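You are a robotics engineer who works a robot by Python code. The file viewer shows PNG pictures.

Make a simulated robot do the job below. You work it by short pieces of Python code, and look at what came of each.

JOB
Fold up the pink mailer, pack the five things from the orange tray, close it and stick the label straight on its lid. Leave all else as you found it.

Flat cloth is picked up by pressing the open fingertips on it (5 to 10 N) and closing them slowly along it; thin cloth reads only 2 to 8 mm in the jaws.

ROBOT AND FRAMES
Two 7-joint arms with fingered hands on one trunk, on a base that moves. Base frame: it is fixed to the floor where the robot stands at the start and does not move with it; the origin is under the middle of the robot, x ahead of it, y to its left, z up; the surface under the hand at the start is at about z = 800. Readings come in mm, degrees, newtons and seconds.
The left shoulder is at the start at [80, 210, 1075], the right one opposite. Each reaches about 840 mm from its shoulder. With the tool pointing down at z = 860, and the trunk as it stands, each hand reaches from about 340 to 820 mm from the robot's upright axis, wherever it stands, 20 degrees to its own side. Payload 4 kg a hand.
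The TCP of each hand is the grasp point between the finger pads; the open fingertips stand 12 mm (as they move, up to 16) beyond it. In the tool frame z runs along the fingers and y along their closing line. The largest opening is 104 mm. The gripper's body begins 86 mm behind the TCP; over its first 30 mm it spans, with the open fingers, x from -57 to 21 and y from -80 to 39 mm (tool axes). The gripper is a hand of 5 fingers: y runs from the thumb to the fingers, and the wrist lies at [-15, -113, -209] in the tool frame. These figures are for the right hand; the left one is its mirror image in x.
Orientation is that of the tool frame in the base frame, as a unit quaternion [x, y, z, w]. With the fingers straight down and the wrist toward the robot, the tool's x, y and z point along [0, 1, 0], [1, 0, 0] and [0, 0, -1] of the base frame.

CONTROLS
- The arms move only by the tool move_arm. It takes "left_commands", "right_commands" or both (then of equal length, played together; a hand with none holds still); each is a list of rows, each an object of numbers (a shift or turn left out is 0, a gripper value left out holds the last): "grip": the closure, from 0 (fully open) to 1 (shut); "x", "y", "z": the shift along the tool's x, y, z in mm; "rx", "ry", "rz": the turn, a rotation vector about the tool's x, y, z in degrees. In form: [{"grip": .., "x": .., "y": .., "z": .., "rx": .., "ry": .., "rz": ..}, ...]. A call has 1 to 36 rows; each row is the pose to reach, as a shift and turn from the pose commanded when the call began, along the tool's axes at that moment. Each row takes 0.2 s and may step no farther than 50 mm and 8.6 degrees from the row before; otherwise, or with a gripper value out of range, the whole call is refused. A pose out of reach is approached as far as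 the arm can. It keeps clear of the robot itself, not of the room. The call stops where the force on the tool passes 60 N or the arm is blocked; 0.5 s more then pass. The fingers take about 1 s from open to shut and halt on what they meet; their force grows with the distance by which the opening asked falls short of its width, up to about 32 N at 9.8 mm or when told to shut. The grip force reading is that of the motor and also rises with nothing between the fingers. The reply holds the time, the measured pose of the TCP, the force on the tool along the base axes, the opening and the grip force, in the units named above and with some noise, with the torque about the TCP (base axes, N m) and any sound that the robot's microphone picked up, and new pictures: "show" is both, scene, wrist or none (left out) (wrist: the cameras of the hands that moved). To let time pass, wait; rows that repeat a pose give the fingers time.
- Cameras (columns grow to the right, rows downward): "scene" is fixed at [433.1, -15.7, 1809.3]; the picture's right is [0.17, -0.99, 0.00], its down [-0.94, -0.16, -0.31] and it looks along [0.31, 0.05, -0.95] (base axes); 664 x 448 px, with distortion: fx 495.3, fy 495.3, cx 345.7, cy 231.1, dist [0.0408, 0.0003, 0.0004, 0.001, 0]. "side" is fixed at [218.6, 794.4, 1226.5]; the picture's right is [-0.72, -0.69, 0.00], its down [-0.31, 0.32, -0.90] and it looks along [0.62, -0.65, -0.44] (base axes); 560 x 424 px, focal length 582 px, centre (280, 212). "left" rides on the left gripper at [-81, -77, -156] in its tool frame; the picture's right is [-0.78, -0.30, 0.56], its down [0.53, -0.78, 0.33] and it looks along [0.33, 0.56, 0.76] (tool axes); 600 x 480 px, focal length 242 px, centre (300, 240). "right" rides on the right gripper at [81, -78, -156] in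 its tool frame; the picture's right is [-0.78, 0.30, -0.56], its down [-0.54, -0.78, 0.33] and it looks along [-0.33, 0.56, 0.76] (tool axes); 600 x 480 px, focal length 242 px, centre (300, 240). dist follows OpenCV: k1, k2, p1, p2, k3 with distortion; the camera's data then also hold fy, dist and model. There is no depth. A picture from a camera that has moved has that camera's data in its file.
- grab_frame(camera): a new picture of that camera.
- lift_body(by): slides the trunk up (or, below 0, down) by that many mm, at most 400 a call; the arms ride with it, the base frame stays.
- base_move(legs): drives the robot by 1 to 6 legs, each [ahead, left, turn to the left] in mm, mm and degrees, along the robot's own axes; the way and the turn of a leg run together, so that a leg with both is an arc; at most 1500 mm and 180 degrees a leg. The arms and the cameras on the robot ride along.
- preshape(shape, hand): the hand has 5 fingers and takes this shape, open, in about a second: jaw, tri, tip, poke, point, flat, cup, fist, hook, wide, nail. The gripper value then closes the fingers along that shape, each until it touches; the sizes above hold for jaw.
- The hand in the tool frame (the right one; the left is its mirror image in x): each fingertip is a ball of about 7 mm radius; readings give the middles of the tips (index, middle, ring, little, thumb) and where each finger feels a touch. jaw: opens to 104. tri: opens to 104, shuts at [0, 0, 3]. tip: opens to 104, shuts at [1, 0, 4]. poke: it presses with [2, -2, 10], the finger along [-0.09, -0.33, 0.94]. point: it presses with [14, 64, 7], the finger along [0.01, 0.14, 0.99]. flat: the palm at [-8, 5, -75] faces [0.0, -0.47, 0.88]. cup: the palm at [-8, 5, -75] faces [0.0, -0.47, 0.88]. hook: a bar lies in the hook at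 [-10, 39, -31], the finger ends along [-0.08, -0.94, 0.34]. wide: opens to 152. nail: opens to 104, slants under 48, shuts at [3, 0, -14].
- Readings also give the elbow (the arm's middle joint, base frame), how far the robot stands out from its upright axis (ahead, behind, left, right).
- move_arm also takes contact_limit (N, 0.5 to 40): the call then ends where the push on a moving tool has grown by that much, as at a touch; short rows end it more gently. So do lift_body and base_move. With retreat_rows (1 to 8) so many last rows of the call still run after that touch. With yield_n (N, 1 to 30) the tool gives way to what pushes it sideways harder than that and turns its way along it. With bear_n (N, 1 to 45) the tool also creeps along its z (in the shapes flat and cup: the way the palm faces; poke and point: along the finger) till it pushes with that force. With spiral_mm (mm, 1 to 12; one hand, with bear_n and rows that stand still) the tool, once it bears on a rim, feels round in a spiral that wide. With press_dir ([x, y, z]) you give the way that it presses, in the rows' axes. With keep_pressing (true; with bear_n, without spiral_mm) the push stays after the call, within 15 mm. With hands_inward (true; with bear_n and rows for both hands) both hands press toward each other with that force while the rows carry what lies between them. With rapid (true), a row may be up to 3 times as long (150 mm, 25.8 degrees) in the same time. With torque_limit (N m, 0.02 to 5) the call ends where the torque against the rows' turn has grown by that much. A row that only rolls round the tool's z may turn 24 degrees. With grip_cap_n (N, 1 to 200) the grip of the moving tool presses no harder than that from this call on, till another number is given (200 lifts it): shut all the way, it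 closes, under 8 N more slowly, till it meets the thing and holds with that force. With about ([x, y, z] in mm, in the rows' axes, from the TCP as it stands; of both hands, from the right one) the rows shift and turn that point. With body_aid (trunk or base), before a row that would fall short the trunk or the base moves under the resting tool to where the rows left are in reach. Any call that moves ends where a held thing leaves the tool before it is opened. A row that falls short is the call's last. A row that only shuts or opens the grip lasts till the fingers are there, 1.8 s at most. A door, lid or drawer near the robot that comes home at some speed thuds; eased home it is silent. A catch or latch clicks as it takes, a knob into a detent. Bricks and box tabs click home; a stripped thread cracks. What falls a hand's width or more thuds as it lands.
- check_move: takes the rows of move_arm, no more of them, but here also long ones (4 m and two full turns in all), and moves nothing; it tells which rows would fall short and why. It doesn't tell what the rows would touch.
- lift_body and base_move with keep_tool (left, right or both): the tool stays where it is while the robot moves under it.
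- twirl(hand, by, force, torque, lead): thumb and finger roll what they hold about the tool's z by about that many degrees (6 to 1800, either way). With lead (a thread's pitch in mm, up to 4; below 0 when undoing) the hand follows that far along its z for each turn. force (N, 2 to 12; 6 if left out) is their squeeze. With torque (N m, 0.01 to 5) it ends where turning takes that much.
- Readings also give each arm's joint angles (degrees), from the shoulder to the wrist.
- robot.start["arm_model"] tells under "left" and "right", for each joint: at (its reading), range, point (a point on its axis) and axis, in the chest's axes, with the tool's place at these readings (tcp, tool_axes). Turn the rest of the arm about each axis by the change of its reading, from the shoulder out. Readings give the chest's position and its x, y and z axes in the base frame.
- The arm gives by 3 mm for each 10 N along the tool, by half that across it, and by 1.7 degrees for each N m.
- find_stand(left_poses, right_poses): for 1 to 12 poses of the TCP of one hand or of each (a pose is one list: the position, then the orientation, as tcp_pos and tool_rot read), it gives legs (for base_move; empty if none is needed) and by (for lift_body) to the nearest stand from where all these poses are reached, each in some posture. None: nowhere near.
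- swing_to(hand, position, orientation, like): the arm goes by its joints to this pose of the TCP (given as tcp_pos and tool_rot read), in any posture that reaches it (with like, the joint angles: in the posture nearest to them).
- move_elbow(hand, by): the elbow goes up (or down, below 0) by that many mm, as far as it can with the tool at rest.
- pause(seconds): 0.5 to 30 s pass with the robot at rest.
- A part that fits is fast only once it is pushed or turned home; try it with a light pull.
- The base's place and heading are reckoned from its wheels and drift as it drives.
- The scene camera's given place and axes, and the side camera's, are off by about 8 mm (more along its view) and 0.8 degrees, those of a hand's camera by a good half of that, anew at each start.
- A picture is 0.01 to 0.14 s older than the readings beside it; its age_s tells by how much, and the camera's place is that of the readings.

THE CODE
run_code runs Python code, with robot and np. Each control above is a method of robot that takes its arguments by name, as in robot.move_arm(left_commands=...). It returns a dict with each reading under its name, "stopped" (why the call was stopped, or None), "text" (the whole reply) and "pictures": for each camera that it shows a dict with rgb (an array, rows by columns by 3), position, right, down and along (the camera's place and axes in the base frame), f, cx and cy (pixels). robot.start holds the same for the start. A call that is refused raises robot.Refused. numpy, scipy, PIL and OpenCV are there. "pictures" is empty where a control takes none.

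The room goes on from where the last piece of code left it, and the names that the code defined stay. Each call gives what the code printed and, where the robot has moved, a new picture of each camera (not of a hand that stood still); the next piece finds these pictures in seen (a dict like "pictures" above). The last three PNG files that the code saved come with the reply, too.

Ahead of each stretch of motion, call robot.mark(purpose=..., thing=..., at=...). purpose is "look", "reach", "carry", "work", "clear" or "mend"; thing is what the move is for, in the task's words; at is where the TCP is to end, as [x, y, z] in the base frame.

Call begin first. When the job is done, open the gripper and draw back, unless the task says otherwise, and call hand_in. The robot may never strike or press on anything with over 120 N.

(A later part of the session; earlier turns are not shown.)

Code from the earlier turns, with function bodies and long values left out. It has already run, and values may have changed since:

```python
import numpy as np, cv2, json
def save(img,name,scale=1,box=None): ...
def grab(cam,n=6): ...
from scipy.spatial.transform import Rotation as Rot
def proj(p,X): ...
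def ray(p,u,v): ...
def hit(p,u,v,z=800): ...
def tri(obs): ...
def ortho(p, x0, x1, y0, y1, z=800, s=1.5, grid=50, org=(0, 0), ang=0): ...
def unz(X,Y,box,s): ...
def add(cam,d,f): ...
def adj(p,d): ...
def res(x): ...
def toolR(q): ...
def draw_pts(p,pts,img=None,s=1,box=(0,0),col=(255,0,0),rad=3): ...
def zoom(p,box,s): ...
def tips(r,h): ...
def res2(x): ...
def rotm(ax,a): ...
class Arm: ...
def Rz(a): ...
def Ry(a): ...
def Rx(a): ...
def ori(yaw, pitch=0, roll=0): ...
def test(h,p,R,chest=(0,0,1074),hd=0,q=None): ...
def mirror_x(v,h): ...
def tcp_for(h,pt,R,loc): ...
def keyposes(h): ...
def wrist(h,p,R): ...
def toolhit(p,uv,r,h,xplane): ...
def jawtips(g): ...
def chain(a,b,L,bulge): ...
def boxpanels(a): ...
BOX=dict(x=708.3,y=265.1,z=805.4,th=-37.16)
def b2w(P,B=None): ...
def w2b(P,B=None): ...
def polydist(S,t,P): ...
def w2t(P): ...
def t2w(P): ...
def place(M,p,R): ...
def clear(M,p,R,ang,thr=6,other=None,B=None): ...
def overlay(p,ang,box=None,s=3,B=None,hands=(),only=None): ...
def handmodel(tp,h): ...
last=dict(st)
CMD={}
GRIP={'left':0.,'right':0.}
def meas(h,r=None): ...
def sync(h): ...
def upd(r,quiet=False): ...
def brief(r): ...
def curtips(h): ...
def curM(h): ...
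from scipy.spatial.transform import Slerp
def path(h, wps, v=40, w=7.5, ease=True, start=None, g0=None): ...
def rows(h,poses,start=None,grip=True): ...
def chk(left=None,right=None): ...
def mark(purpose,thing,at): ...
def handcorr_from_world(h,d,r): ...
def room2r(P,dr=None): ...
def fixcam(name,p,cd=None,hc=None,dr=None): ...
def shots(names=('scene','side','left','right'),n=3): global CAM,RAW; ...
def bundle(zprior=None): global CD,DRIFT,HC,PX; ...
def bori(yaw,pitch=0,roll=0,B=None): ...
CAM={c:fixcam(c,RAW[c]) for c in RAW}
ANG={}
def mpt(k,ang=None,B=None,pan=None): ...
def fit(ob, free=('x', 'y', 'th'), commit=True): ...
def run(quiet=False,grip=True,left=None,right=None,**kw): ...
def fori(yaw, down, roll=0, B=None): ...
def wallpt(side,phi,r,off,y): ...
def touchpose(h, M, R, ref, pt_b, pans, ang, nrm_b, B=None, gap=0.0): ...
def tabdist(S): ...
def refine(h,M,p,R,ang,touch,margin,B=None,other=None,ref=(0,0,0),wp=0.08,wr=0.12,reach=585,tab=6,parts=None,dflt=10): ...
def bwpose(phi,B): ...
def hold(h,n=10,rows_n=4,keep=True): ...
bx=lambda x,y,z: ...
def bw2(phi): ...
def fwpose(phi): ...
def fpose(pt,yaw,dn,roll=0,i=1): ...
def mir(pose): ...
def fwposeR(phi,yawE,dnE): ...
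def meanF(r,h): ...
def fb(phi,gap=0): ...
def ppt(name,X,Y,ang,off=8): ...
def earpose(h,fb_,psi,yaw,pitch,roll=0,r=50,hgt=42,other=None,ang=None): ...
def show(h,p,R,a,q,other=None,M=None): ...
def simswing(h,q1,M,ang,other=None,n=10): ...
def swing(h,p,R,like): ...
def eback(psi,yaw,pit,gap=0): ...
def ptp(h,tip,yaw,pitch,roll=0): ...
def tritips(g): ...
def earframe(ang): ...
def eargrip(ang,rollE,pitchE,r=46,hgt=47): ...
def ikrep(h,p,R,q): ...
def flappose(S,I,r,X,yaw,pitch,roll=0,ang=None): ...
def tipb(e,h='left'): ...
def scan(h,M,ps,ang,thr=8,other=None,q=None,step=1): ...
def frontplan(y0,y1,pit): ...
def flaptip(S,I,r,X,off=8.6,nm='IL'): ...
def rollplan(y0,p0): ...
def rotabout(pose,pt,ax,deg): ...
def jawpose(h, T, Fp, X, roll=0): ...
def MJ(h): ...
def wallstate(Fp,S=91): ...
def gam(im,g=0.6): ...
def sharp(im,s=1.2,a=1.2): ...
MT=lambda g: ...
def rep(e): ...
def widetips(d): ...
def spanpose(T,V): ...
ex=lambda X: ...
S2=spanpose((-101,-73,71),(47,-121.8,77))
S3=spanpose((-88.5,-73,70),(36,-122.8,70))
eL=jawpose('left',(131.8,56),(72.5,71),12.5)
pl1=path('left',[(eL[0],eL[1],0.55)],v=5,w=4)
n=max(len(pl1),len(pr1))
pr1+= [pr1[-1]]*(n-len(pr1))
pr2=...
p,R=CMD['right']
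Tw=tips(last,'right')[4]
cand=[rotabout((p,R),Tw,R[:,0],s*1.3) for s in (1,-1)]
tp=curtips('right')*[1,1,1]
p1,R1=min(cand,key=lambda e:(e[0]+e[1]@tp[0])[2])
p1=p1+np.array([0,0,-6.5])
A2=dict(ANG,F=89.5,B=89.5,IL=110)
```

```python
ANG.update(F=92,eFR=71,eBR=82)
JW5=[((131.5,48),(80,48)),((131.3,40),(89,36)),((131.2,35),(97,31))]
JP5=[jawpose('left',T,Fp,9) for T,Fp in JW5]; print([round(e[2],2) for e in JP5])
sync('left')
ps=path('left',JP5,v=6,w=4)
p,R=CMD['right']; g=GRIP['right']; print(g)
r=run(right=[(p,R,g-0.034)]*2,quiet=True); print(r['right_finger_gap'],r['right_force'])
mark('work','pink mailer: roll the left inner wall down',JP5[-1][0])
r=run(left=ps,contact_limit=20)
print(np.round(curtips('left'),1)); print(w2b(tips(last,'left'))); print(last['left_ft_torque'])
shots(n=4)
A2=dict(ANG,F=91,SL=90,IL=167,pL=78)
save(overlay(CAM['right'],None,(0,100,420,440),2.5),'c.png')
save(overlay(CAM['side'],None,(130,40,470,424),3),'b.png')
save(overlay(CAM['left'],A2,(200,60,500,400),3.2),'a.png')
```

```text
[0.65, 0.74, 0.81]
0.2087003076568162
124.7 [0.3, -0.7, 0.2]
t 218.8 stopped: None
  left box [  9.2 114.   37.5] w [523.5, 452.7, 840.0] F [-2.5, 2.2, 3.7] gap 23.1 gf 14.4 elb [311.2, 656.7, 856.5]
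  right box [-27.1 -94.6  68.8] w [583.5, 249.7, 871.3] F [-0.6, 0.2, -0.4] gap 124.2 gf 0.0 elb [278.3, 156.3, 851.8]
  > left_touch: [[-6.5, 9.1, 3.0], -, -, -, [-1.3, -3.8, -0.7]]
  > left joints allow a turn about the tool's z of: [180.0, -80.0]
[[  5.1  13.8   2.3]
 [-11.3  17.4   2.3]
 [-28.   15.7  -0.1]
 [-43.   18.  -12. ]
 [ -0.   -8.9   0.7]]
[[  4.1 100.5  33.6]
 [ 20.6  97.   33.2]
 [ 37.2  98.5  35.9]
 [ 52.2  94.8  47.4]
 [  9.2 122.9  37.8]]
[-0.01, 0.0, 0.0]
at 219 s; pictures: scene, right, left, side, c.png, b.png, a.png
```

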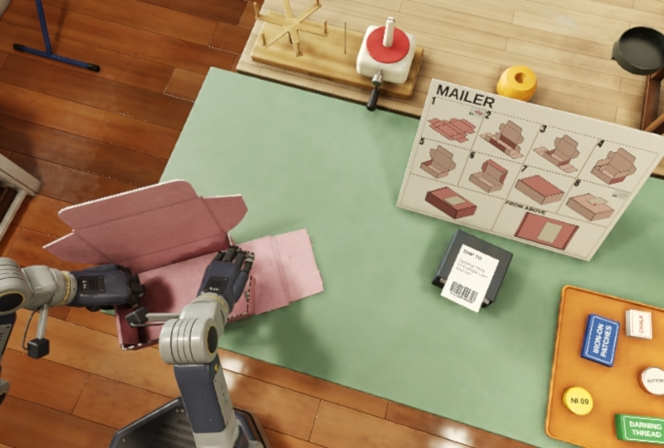

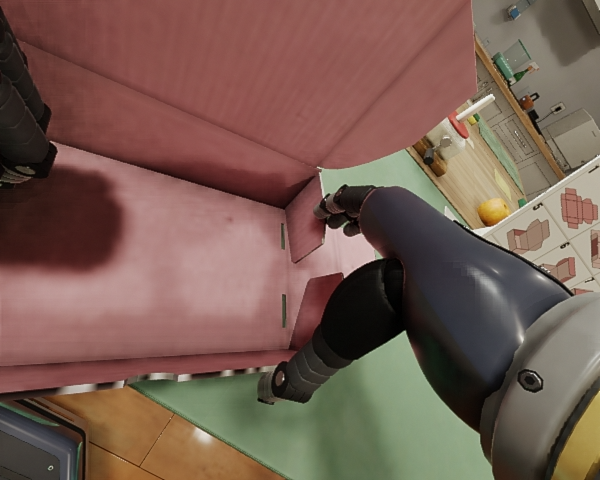

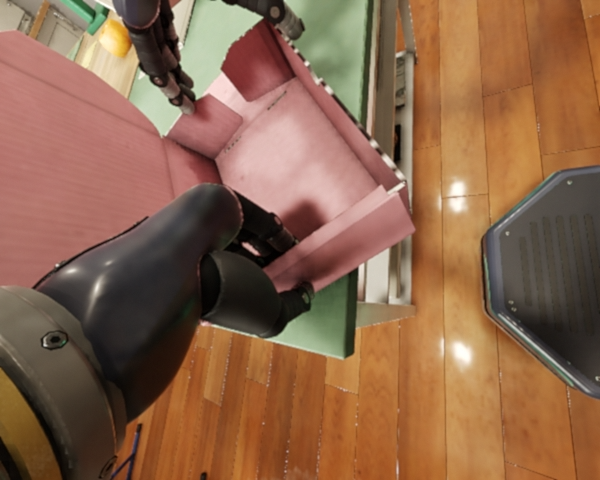

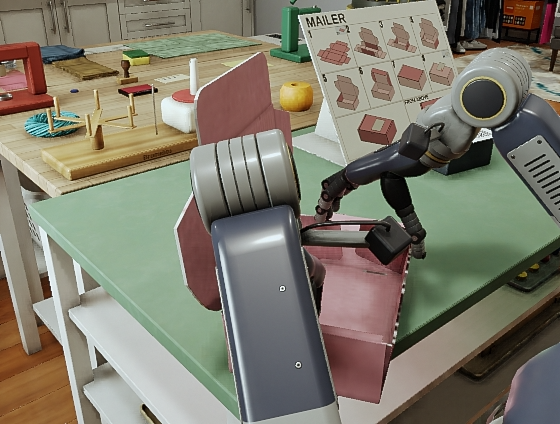

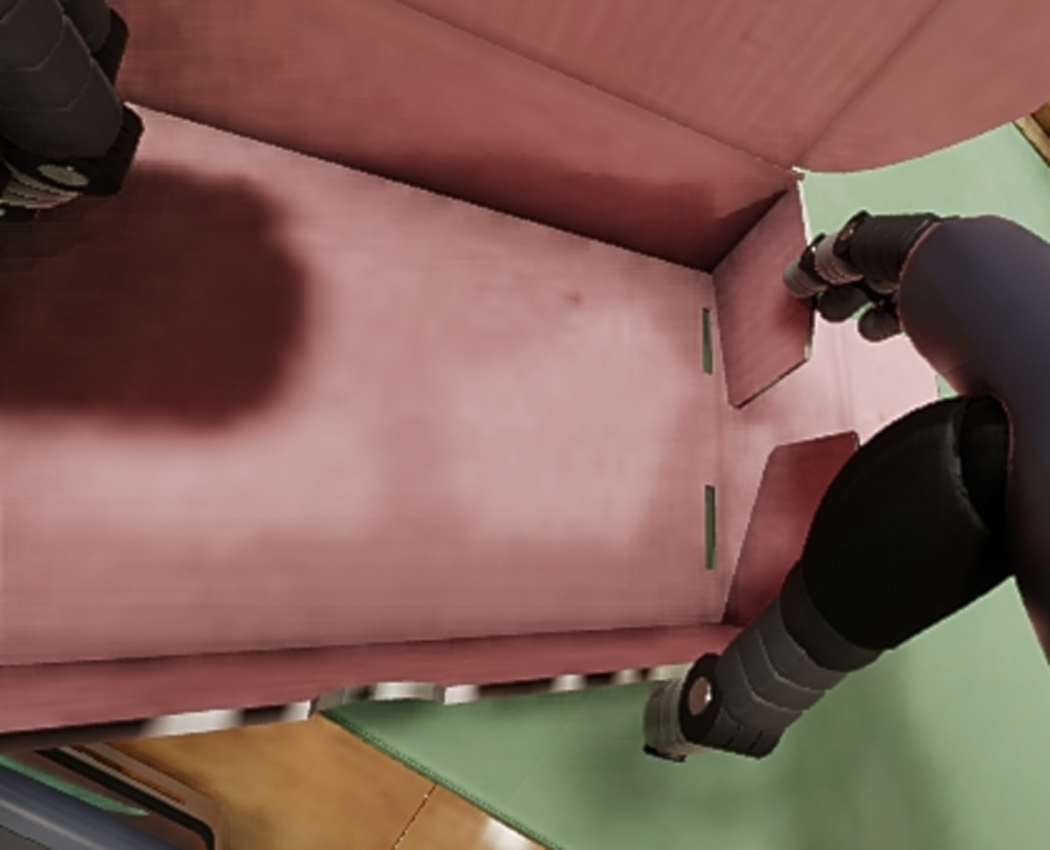

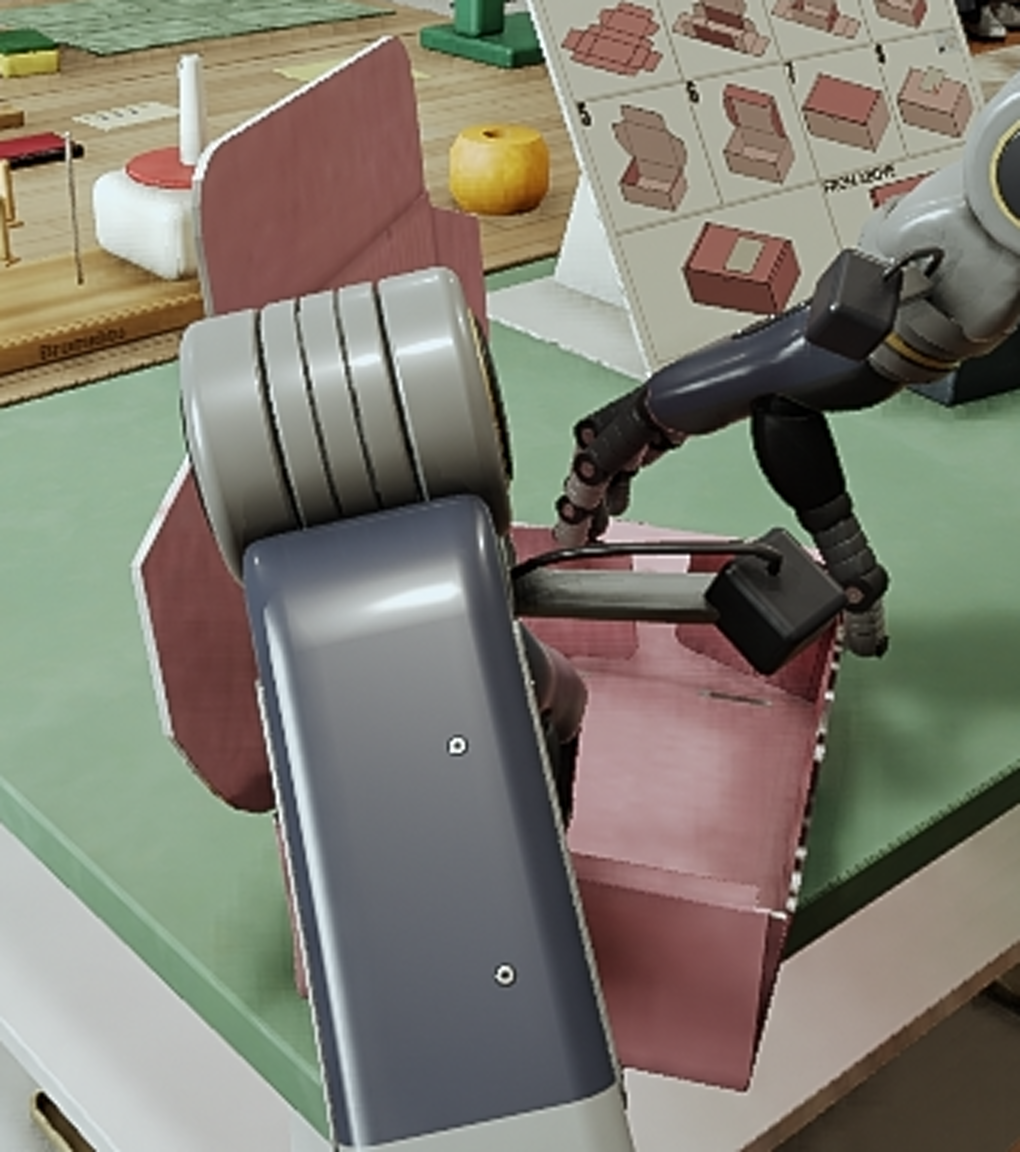

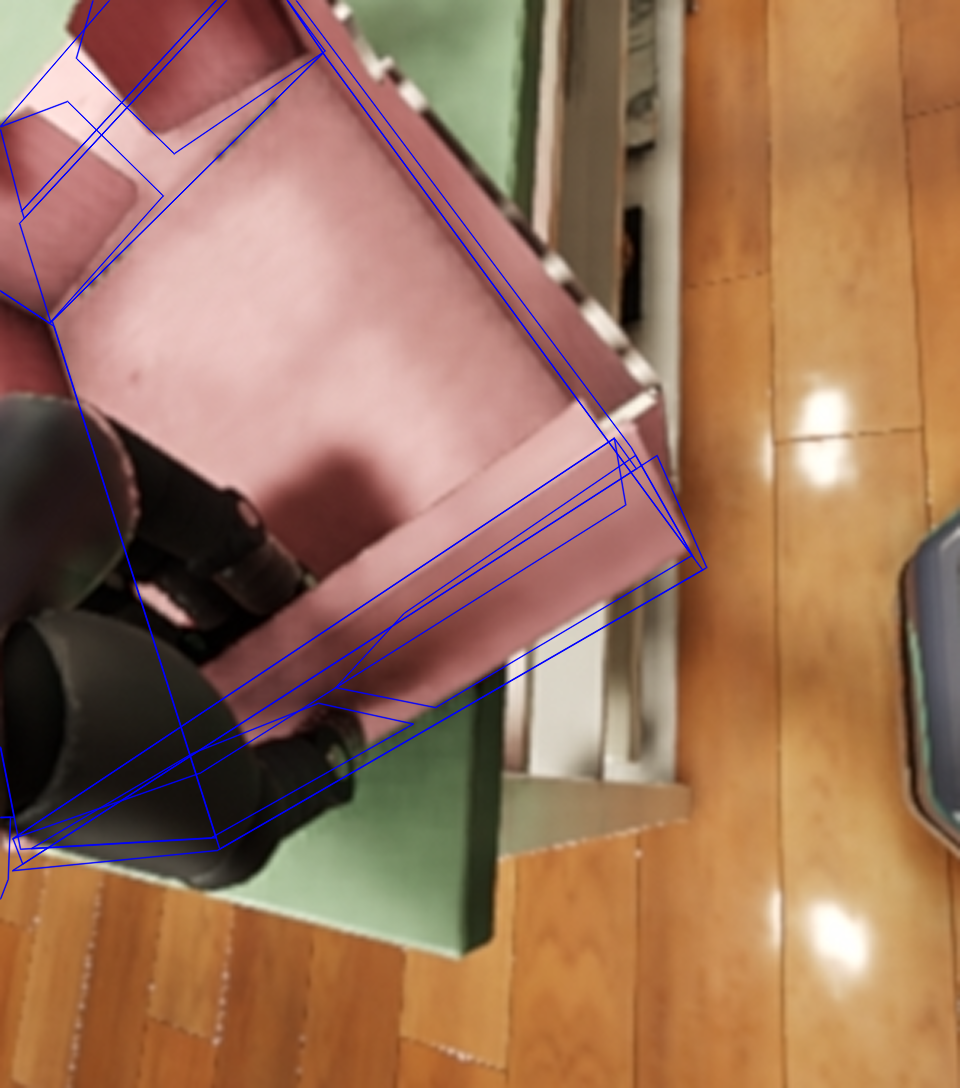

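```python
print([l for l in r['text'].split('\n') if 'sound' in l.lower() or 'click' in l.lower() or 'heard' in l.lower()])
shots(n=6)
ANG.update(F=84,B=84,SL=92,IL=178,pL=75)
save(gam(zoom(CAM['scene'],(95,260,185,360),10),0.7),'a.png')
save(zoom(CAM['side'],(320,320,410,410),12),'b.png')
save(zoom(CAM['left'],(340,150,440,250),10),'c.png')
```

```text
[]
at 219 s; pictures: a.png, b.png, c.png
```

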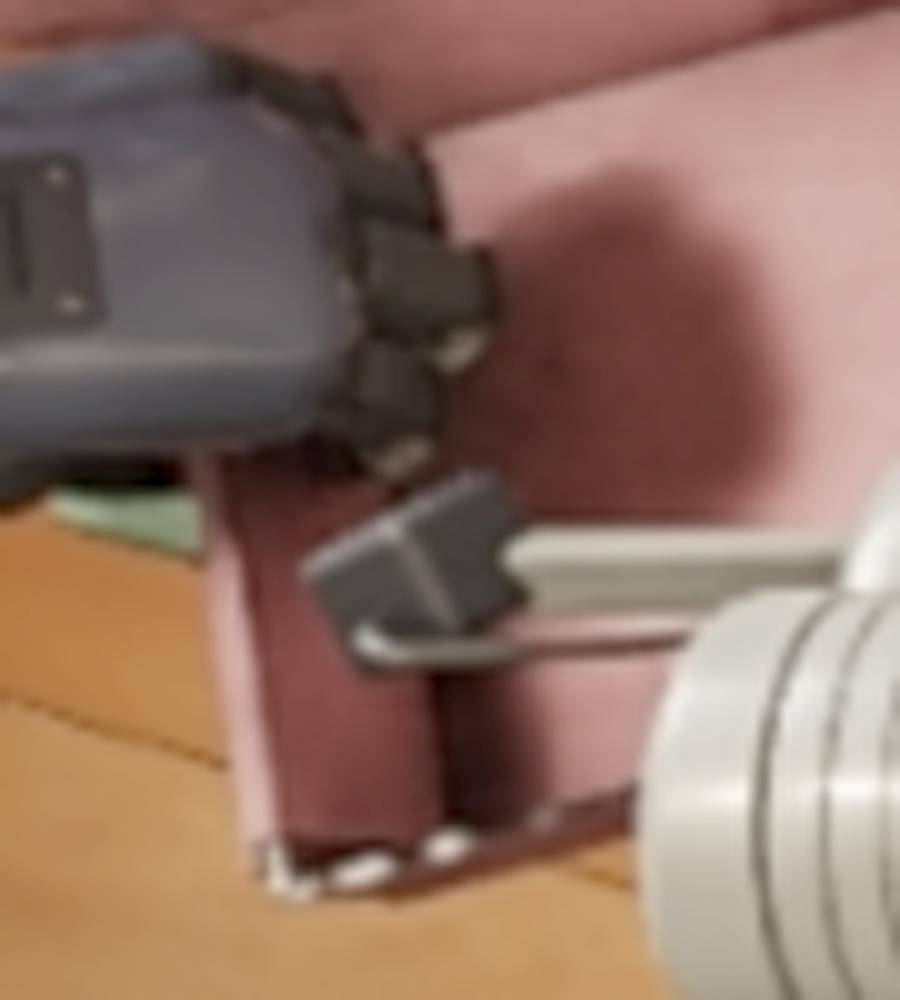

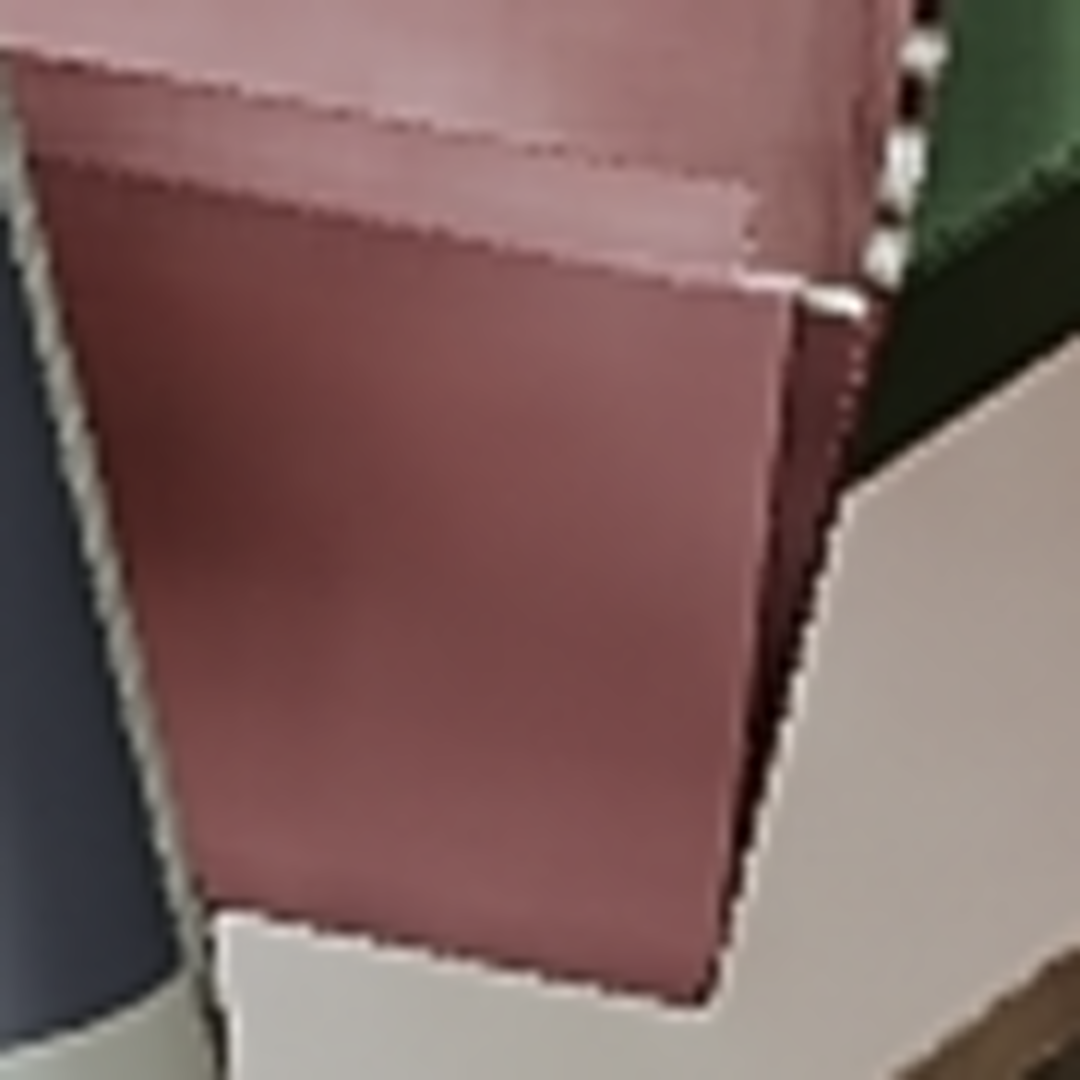

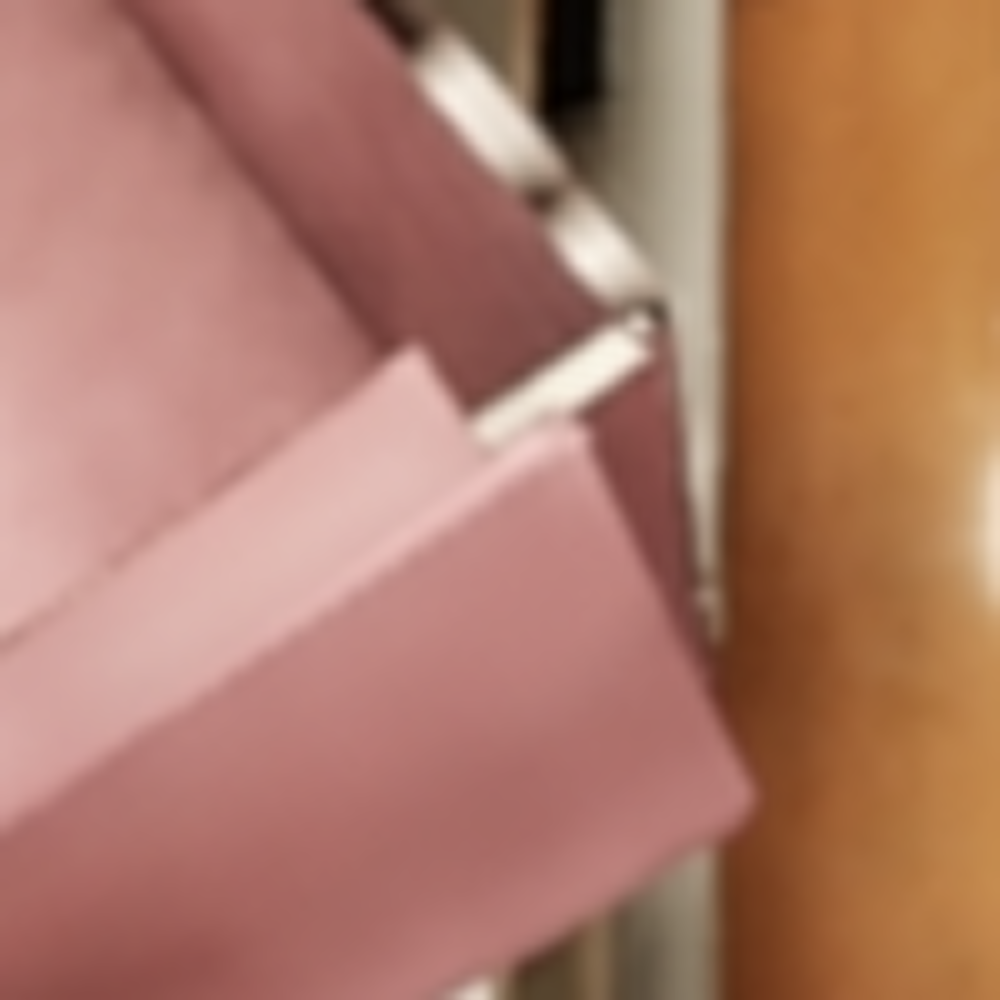

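```python
p,R=CMD['right']; p1=p+np.array([0,0,-1.0])
mark('work','pink mailer: draw front and back walls upright',p1)
r=run(right=[(p,R,0.19),(p1,R,0.21),(p1,R,0.21),(p1,R,0.21)])
print(w2b(tips(last,'right')))
shots(n=3); save(zoom(CAM['side'],(130,40,470,424),3),'b.png'); save(zoom(CAM['left'],(340,150,440,250),10),'c.png'); save(zoom(CAM['right'],(0,100,420,440),2.5),'a.png')
```

```text
t 221.1 stopped: stopped in row 4 (right hand): the held thing left the tool; the commanded pose is now the measured one
  left box [  9.4 111.3  35.9] w [524.9, 450.4, 838.4] F [0.3, -0.4, 1.1] gap 17.4 gf 0.5 elb [313.4, 657.5, 851.8]
  right box [-29.9 -95.2  61. ] w [581.3, 247.9, 863.5] F [-0.7, 0.1, 0.5] gap 120.2 gf 0.1 elb [279.6, 159.9, 854.0]
  > left_mean force: [0.9, -0.89, 1.23]
  > left_touch: [[-6.4, 10.8, 5.7], -, [27.4, 6.5, 2.5], -, [0.8, -9.1, 2.0]]
  > right_mean force: [-0.62, -0.08, 0.17]
  > right_touch: [[3.2, 72.7, 3.4], [-5.8, 64.7, -1.3], -, -, -]
  > right joints allow a turn about the tool's z of: [180.0, -200.0]
  > stopped in row 4 (right hand): the held thing left the tool; the commanded pose is now the measured one
[[  34.4 -114.4   62. ]
 [  28.8 -131.7   61. ]
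 [  20.5 -147.    63.8]
 [  10.9 -158.5   83.4]
 [ -91.6  -69.9   65.4]]
at 221 s; pictures: scene, right, side, b.png, c.png, a.png
```

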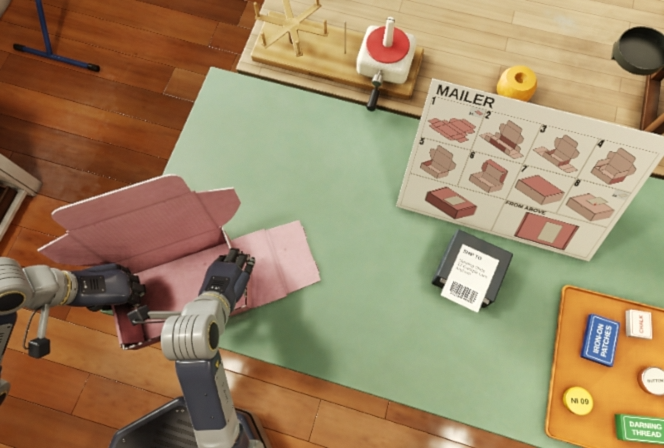

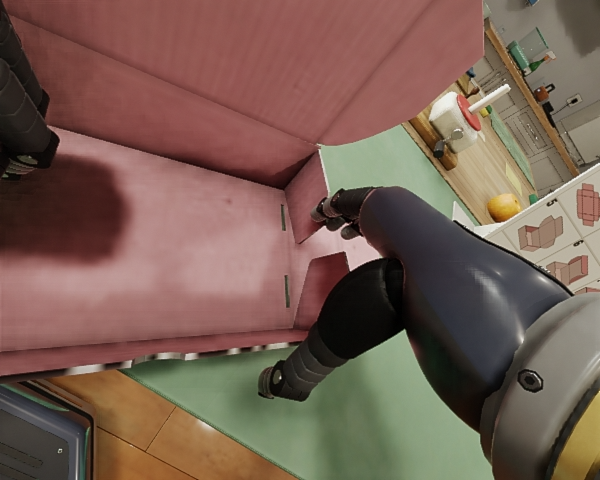

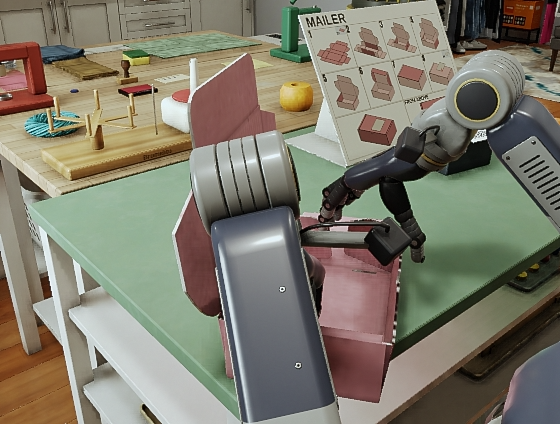

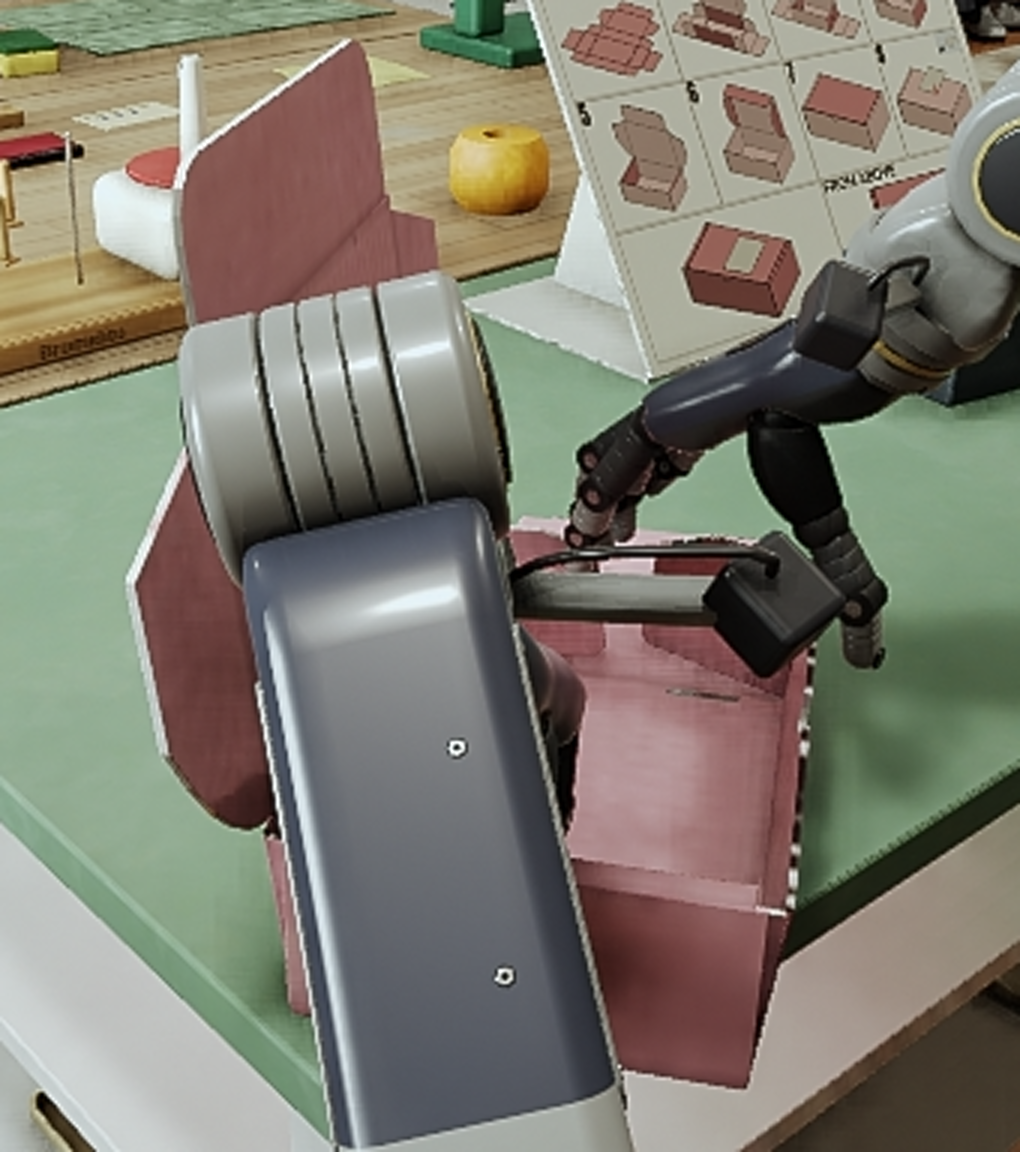

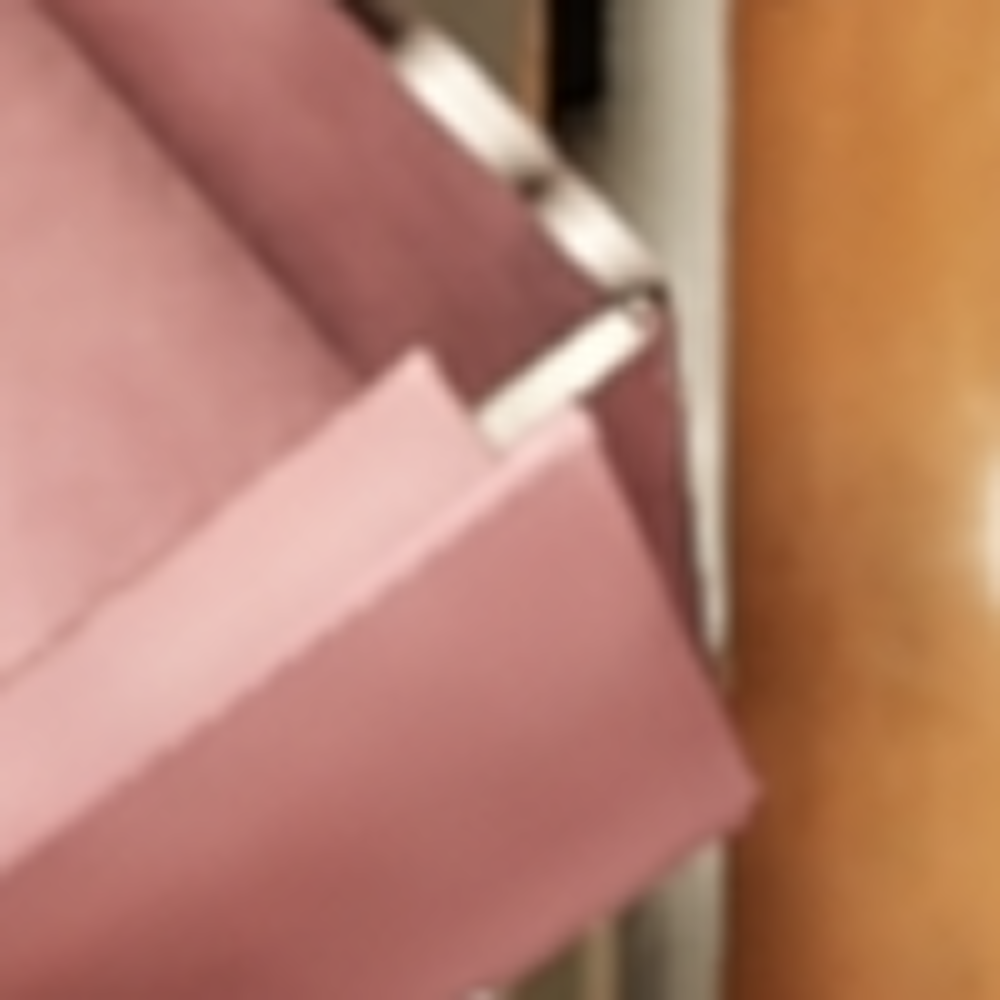

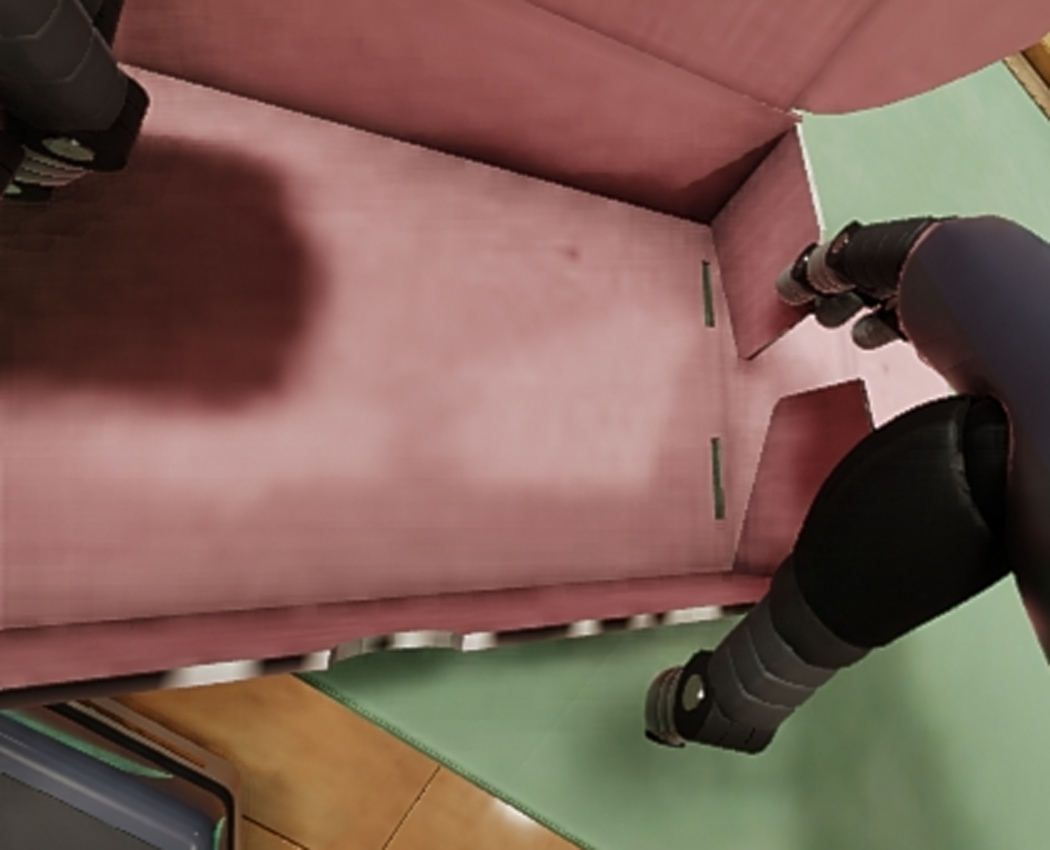

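```python
ANG.update(F=84,B=83,SL=90,IL=165,pL=65); BOX['th']=31
fit([('right',(0,100,420,440),2.5,{'sRB':(708,294),'sRF':(718,478),'bR':(799,119),'eRF':(862,380),'eRB0':(748,360),'eRF0':(778,399)}),
     ('scene',(0,0,664,448),1,{'wR':(234,187),'wL':(37,252),'iRB':(299,220),'iRF':(320,281)}),
     ('side',(130,40,470,424),3,{'aLF':(748,1087),'oLF':(769,914),'sRF':(703,694),'fL':(789,912),'lidR':(388,197),'wL':(131,580),'aLB':(290,1008)}),
     ('left',(340,150,440,250),10,{'aLF':(760,795),'oLF':(590,420),'fL':(660,295)})],free=('x','y','th','B','lid','eBR','eFR','F','SL'))
print(np.round(curtips('left'),1)); print(w2b(tips(last,'left'))); print(w2t(b2w([[0,117,0],[15,117,0],[-40,117,0],[0,0,0]])))
print(np.round(Rz(BOX['th']).T@meas('left')[1],2))
save(overlay(CAM['scene'],ANG,(20,170,330,370),4),'b.png')
save(overlay(CAM['left'],ANG,(160,0,500,400),2.8),'a.png')
```

```text
{'x': 573.9, 'y': 348.5, 'th': 30.1, 'B': 84.2, 'lid': -1.2, 'eBR': 82.9, 'eFR': 71.9, 'F': 83.6, 'SL': 89.2} res {'ri:bR': (1.8, -1.0), 'ri:eRB0': (-0.0, 2.5), 'si:oLF': (-1.7, 0.7), 'si:aLB': (-1.8, -0.0), 'le:fL': (-0.3, -2.7)}
[[  6.2  15.7   3.8]
 [-10.6  18.    4.4]
 [-28.2  12.4   0.5]
 [-41.4  14.1 -12.6]
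 [  0.6 -16.5   2.7]]
[[  1.6  98.   30.3]
 [ 18.2  94.7  29.5]
 [ 36.1  98.6  34. ]
 [ 49.1  94.6  46.9]
 [  9.3 129.4  35.1]]
[[ 14.2  56.9   1.7]
 [ 26.3  48.1   1.7]
 [-18.1  80.4   1.7]
 [ 83.  151.5   1.7]]
[[ 1.  -0.1  0. ]
 [-0.1 -1.   0.1]
 [ 0.  -0.1 -1. ]]
at 221 s; pictures: b.png, a.png
```

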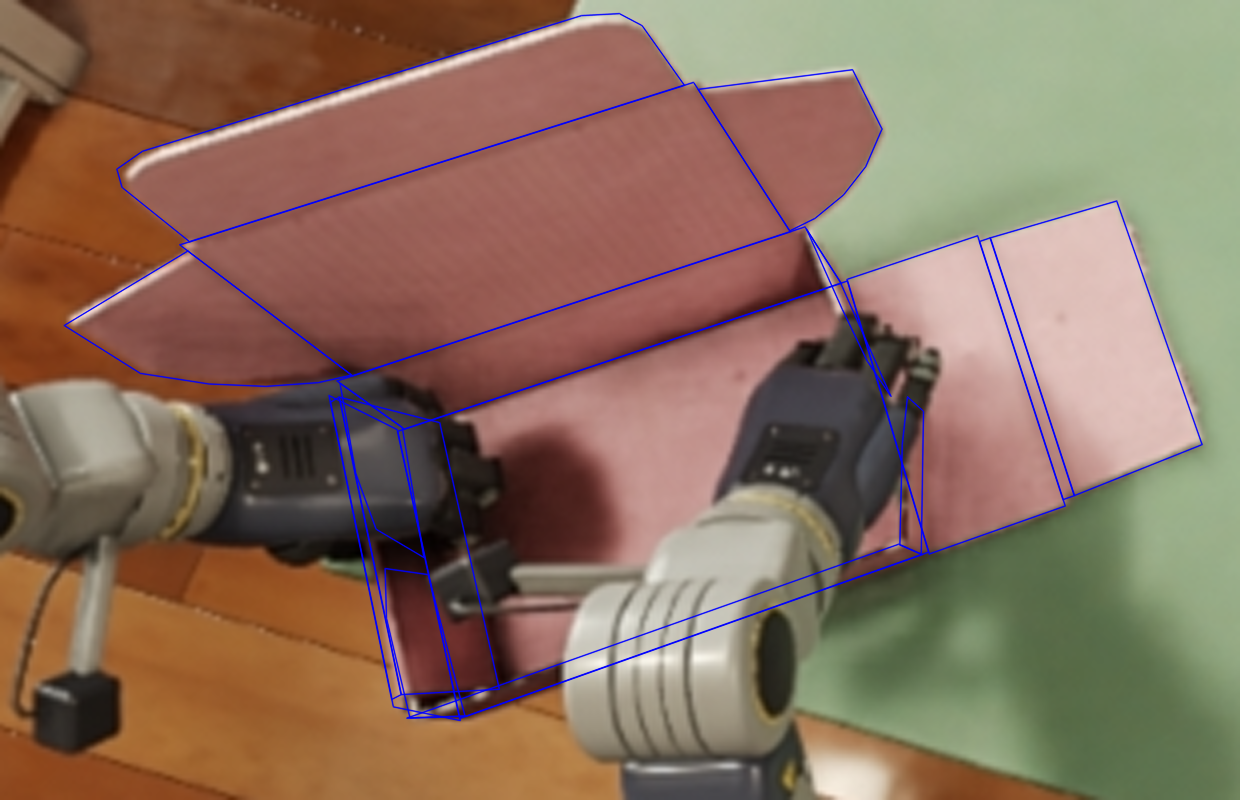

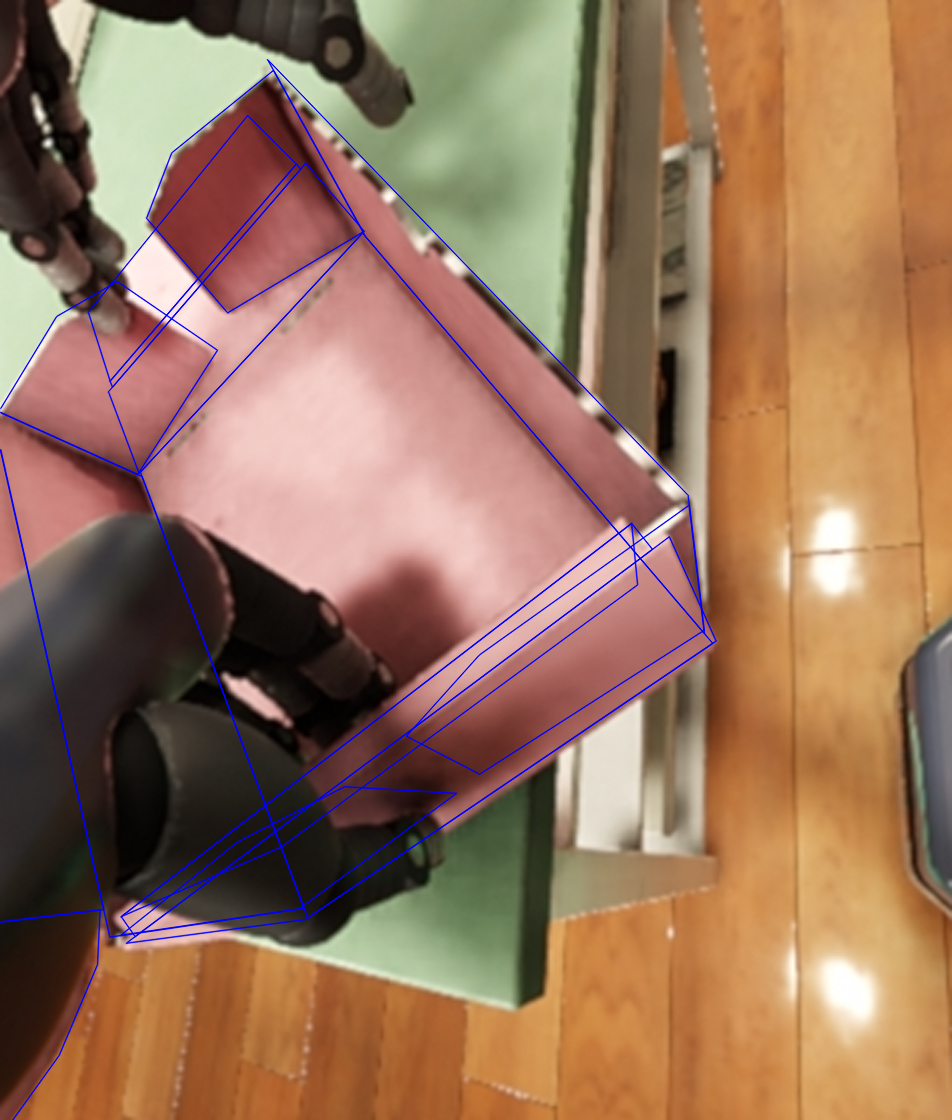

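```python
import inspect
shots(['scene','side','left','right'],3)
print(BOX, ANG)
print({k:(v if k not in ('pictures','text') else '...') for k,v in last.items()})
```

```text
{'x': 573.9113679054202, 'y': 348.52143917416953, 'z': 802.5, 'th': 30.14319377189532} {'B': 84.22255339169669, 'lid': -1.192605005998461, 'F': 83.64986360084643, 'eFR': 71.94554155122283, 'eBR': 82.94212250995595, 'eBL': 89.56566559695331, 'SL': 89.16301435126952, 'eFL': 90, 'IL': 165, 'wL': 1.8363068548417674, 'pL': 65}
{'stopped': 'stopped in row 4 (right hand): the held thing left the tool; the commanded pose is now the measured one', 'text': '...', 'time': 221.1, 'left_tcp_pos': [524.9, 450.4, 838.4], 'left_tool_rot': [0.972, 0.228, -0.012, -0.056], 'left_force': [0.3, -0.4, 1.1], 'left_ft_torque': [-0.04, 0.0, 0.0], 'left_finger_gap': 17.4, 'left_grasp_force': 0.5, 'left_shape': 'jaw', 'left_fingertips': [[-6.2, 15.7, 3.8], [10.6, 18.0, 4.4], [28.2, 12.4, 0.5], [41.4, 14.1, -12.6], [-0.6, -16.5, 2.7]], 'left_joint angles': [24.9, 28.8, -38.8, 109.0, 39.1, -102.8, -25.0], 'left_elbow': [313.4, 657.5, 851.8], 'right_tcp_pos': [581.3, 247.9, 863.5], 'right_tool_rot': [0.683, 0.731, -0.006, -0.005], 'right_force': [-0.7, 0.1, 0.5], 'right_ft_torque': [-0.03, 0.0, 0.04], 'right_finger_gap': 120.2, 'right_grasp_force': 0.1, 'right_shape': 'wide', 'right_fingertips': [[6.8, 66.7, -2.0], [-11.3, 68.2, -1.1], [-28.6, 66.3, -3.8], [-43.0, 61.5, -23.3], [-0.2, -66.7, -3.4]], 'right_joint angles': [3.4, 29.1, -20.3, 107.1, 5.0, -98.5, 10.4], 'right_elbow': [279.6, 159.9, 854.0], 'trunk travel left (down, up)': [-500.0, 340.0], 'robot x, y, heading': [96.6, 402.5, -5.6], 'stands out': [586.0, 270.0, 338.0, 281.0], 'chest position': [95.7, 401.4, 1125.0], 'chest axes': [[0.9951, -0.0987, -0.0024], [0.0987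, 0.9951, -0.0001], [0.0024, -0.0001, 1.0]], 'pictures': '...', 'arm_model': {'left': {'at': [67.4, 63.81, -27.62, 105.92, 59.37, -115.38, 3.25], 'range': [[-107.0, 107.0], [-66.0, 124.0], [-147.0, 147.0], [2.0, 147.0], [-164.0, 164.0], [-115.0, 115.0], [-172.0, 172.0]], 'point': [[77.0, 208.3, 70.6], [77.2, 208.4, 0.6], [108.3, 283.0, -38.9], [169.5, 453.5, -147.1], [203.7, 431.5, -57.9], [297.4, 420.7, 123.0], [339.7, 420.8, 67.3]], 'axis': [[-0.0026, -0.0015, 1.0], [0.9232, -0.3844, 0.0019], [-0.3461, -0.8291, 0.4392], [0.7404, -0.5288, -0.4149], [-0.4592, 0.0528, -0.8867], [-0.0451, -0.9983, -0.0361], [-0.6047, -0.0014, 0.7965]], 'slides': [False, False, False, False, False, False, False], 'tcp': [411.6, 406.1, -85.8], 'tool_axes': [[-0.0001, 1.0, 0.0017], [1.0, 0.0001, 0.0036], [0.0036, 0.0017, -1.0]]}, 'right': {'at': [-15.59, 75.32, -24.59, 75.1, 7.13, -114.65, 34.44], 'range': [[-107.0, 107.0], [-66.0, 124.0], [-147.0, 147.0], [2.0, 147.0], [-164.0, 164.0], [-115.0, 115.0], [-172.0, 172.0]], 'point': [[77.0, -211.7, 70.0], [77.2, -211.6, 0.0], [161.1, -188.2, -22.6], [354.7, -142.7, -92.8], [370.3, -96.2, -7.9], [440.5, 8.4, 152.6], [482.8, 8.6, 96.8]], 'axis': [[0.0026, 0.0015, -1.0], [0.2687, -0.9632, -0.0007], [0.9324, 0.2603, -0.2506], [0.3449, -0.8481, 0.4021], [0.3439, 0.5128, 0.7866], [0.4506, -0.8251, 0.3409], [0.6053, 0.0017, -0.796]], 'slides': [False, False, False, False, False, False, False], 'tcp': [554.8, 23.9, -56.1], 'tool_axes': [[-0.0005, 1.0, 0.0018], [1.0, 0.0005, 0.0044], [0.0044, 0.0018, -1.0]]}}, "right joints allow a turn about the tool's z of": [180.0, -200.0], 'right_touch': [[3.2, 72.7, 3.4], [-5.8, 64.7, -1.3], None, None, None], 'stopped in row 8 (right hand)': "the force on the tool changed by as much as was asked; the commanded pose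 now lies on the row's line, as far along as the tool got", "left joints allow a turn about the tool's z of": [180.0, -80.0], 'left_mean force': [0.9, -0.89, 1.23], 'left_touch': [[-6.4, 10.8, 5.7], None, [27.4, 6.5, 2.5], None, [0.8, -9.1, 2.0]], 'right_mean force': [-0.62, -0.08, 0.17], 'left hand out of reach, approached as far as the arm can': "row 17 (row 17: the arm would meet the robot's body; short by 8.0 mm and 1.0 degrees)", 'right_still pressing with': 21, 'left_still pressing with': 22, 'stopped in row 9 (left hand)': "the force on the tool changed by as much as was asked; the commanded pose now lies on the row's line, as far along as the tool got", 'stopped in row 4 (left hand)': "the force on the tool changed by as much as was asked; the commanded pose now lies on the row's line, as far along as the tool got", 'stopped in row 8 (left hand)': "the force on the tool changed by as much as was asked; the commanded pose now lies on the row's line, as far along as the tool got", 'stopped in row 6 (left hand)': "the force on the tool changed by as much as was asked; the commanded pose now lies on the row's line, as far along as the tool got", 'stopped in row 4 (right hand)': 'the held thing left the tool; the commanded pose is now the measured one'}
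at 221 s; pictures: none, as the robot has not moved
```

```python
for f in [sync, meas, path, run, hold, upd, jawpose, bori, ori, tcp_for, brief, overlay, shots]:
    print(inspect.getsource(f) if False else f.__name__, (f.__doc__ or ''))
print(type(RAW), type(CAM), list(CAM.keys()))
save(gam(CAM['scene']['rgb']) if False else CAM['scene']['rgb'],'a_scene.png',2)
save(CAM['side']['rgb'],'a_side.png',2)
save(np.hstack([CAM['left']['rgb'],CAM['right']['rgb']]),'a_hands.png',1.5)
```

```text
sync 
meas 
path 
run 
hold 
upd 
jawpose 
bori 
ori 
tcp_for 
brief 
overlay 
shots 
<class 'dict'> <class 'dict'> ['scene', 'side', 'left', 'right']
at 221 s; pictures: a_scene.png, a_side.png, a_hands.png
```

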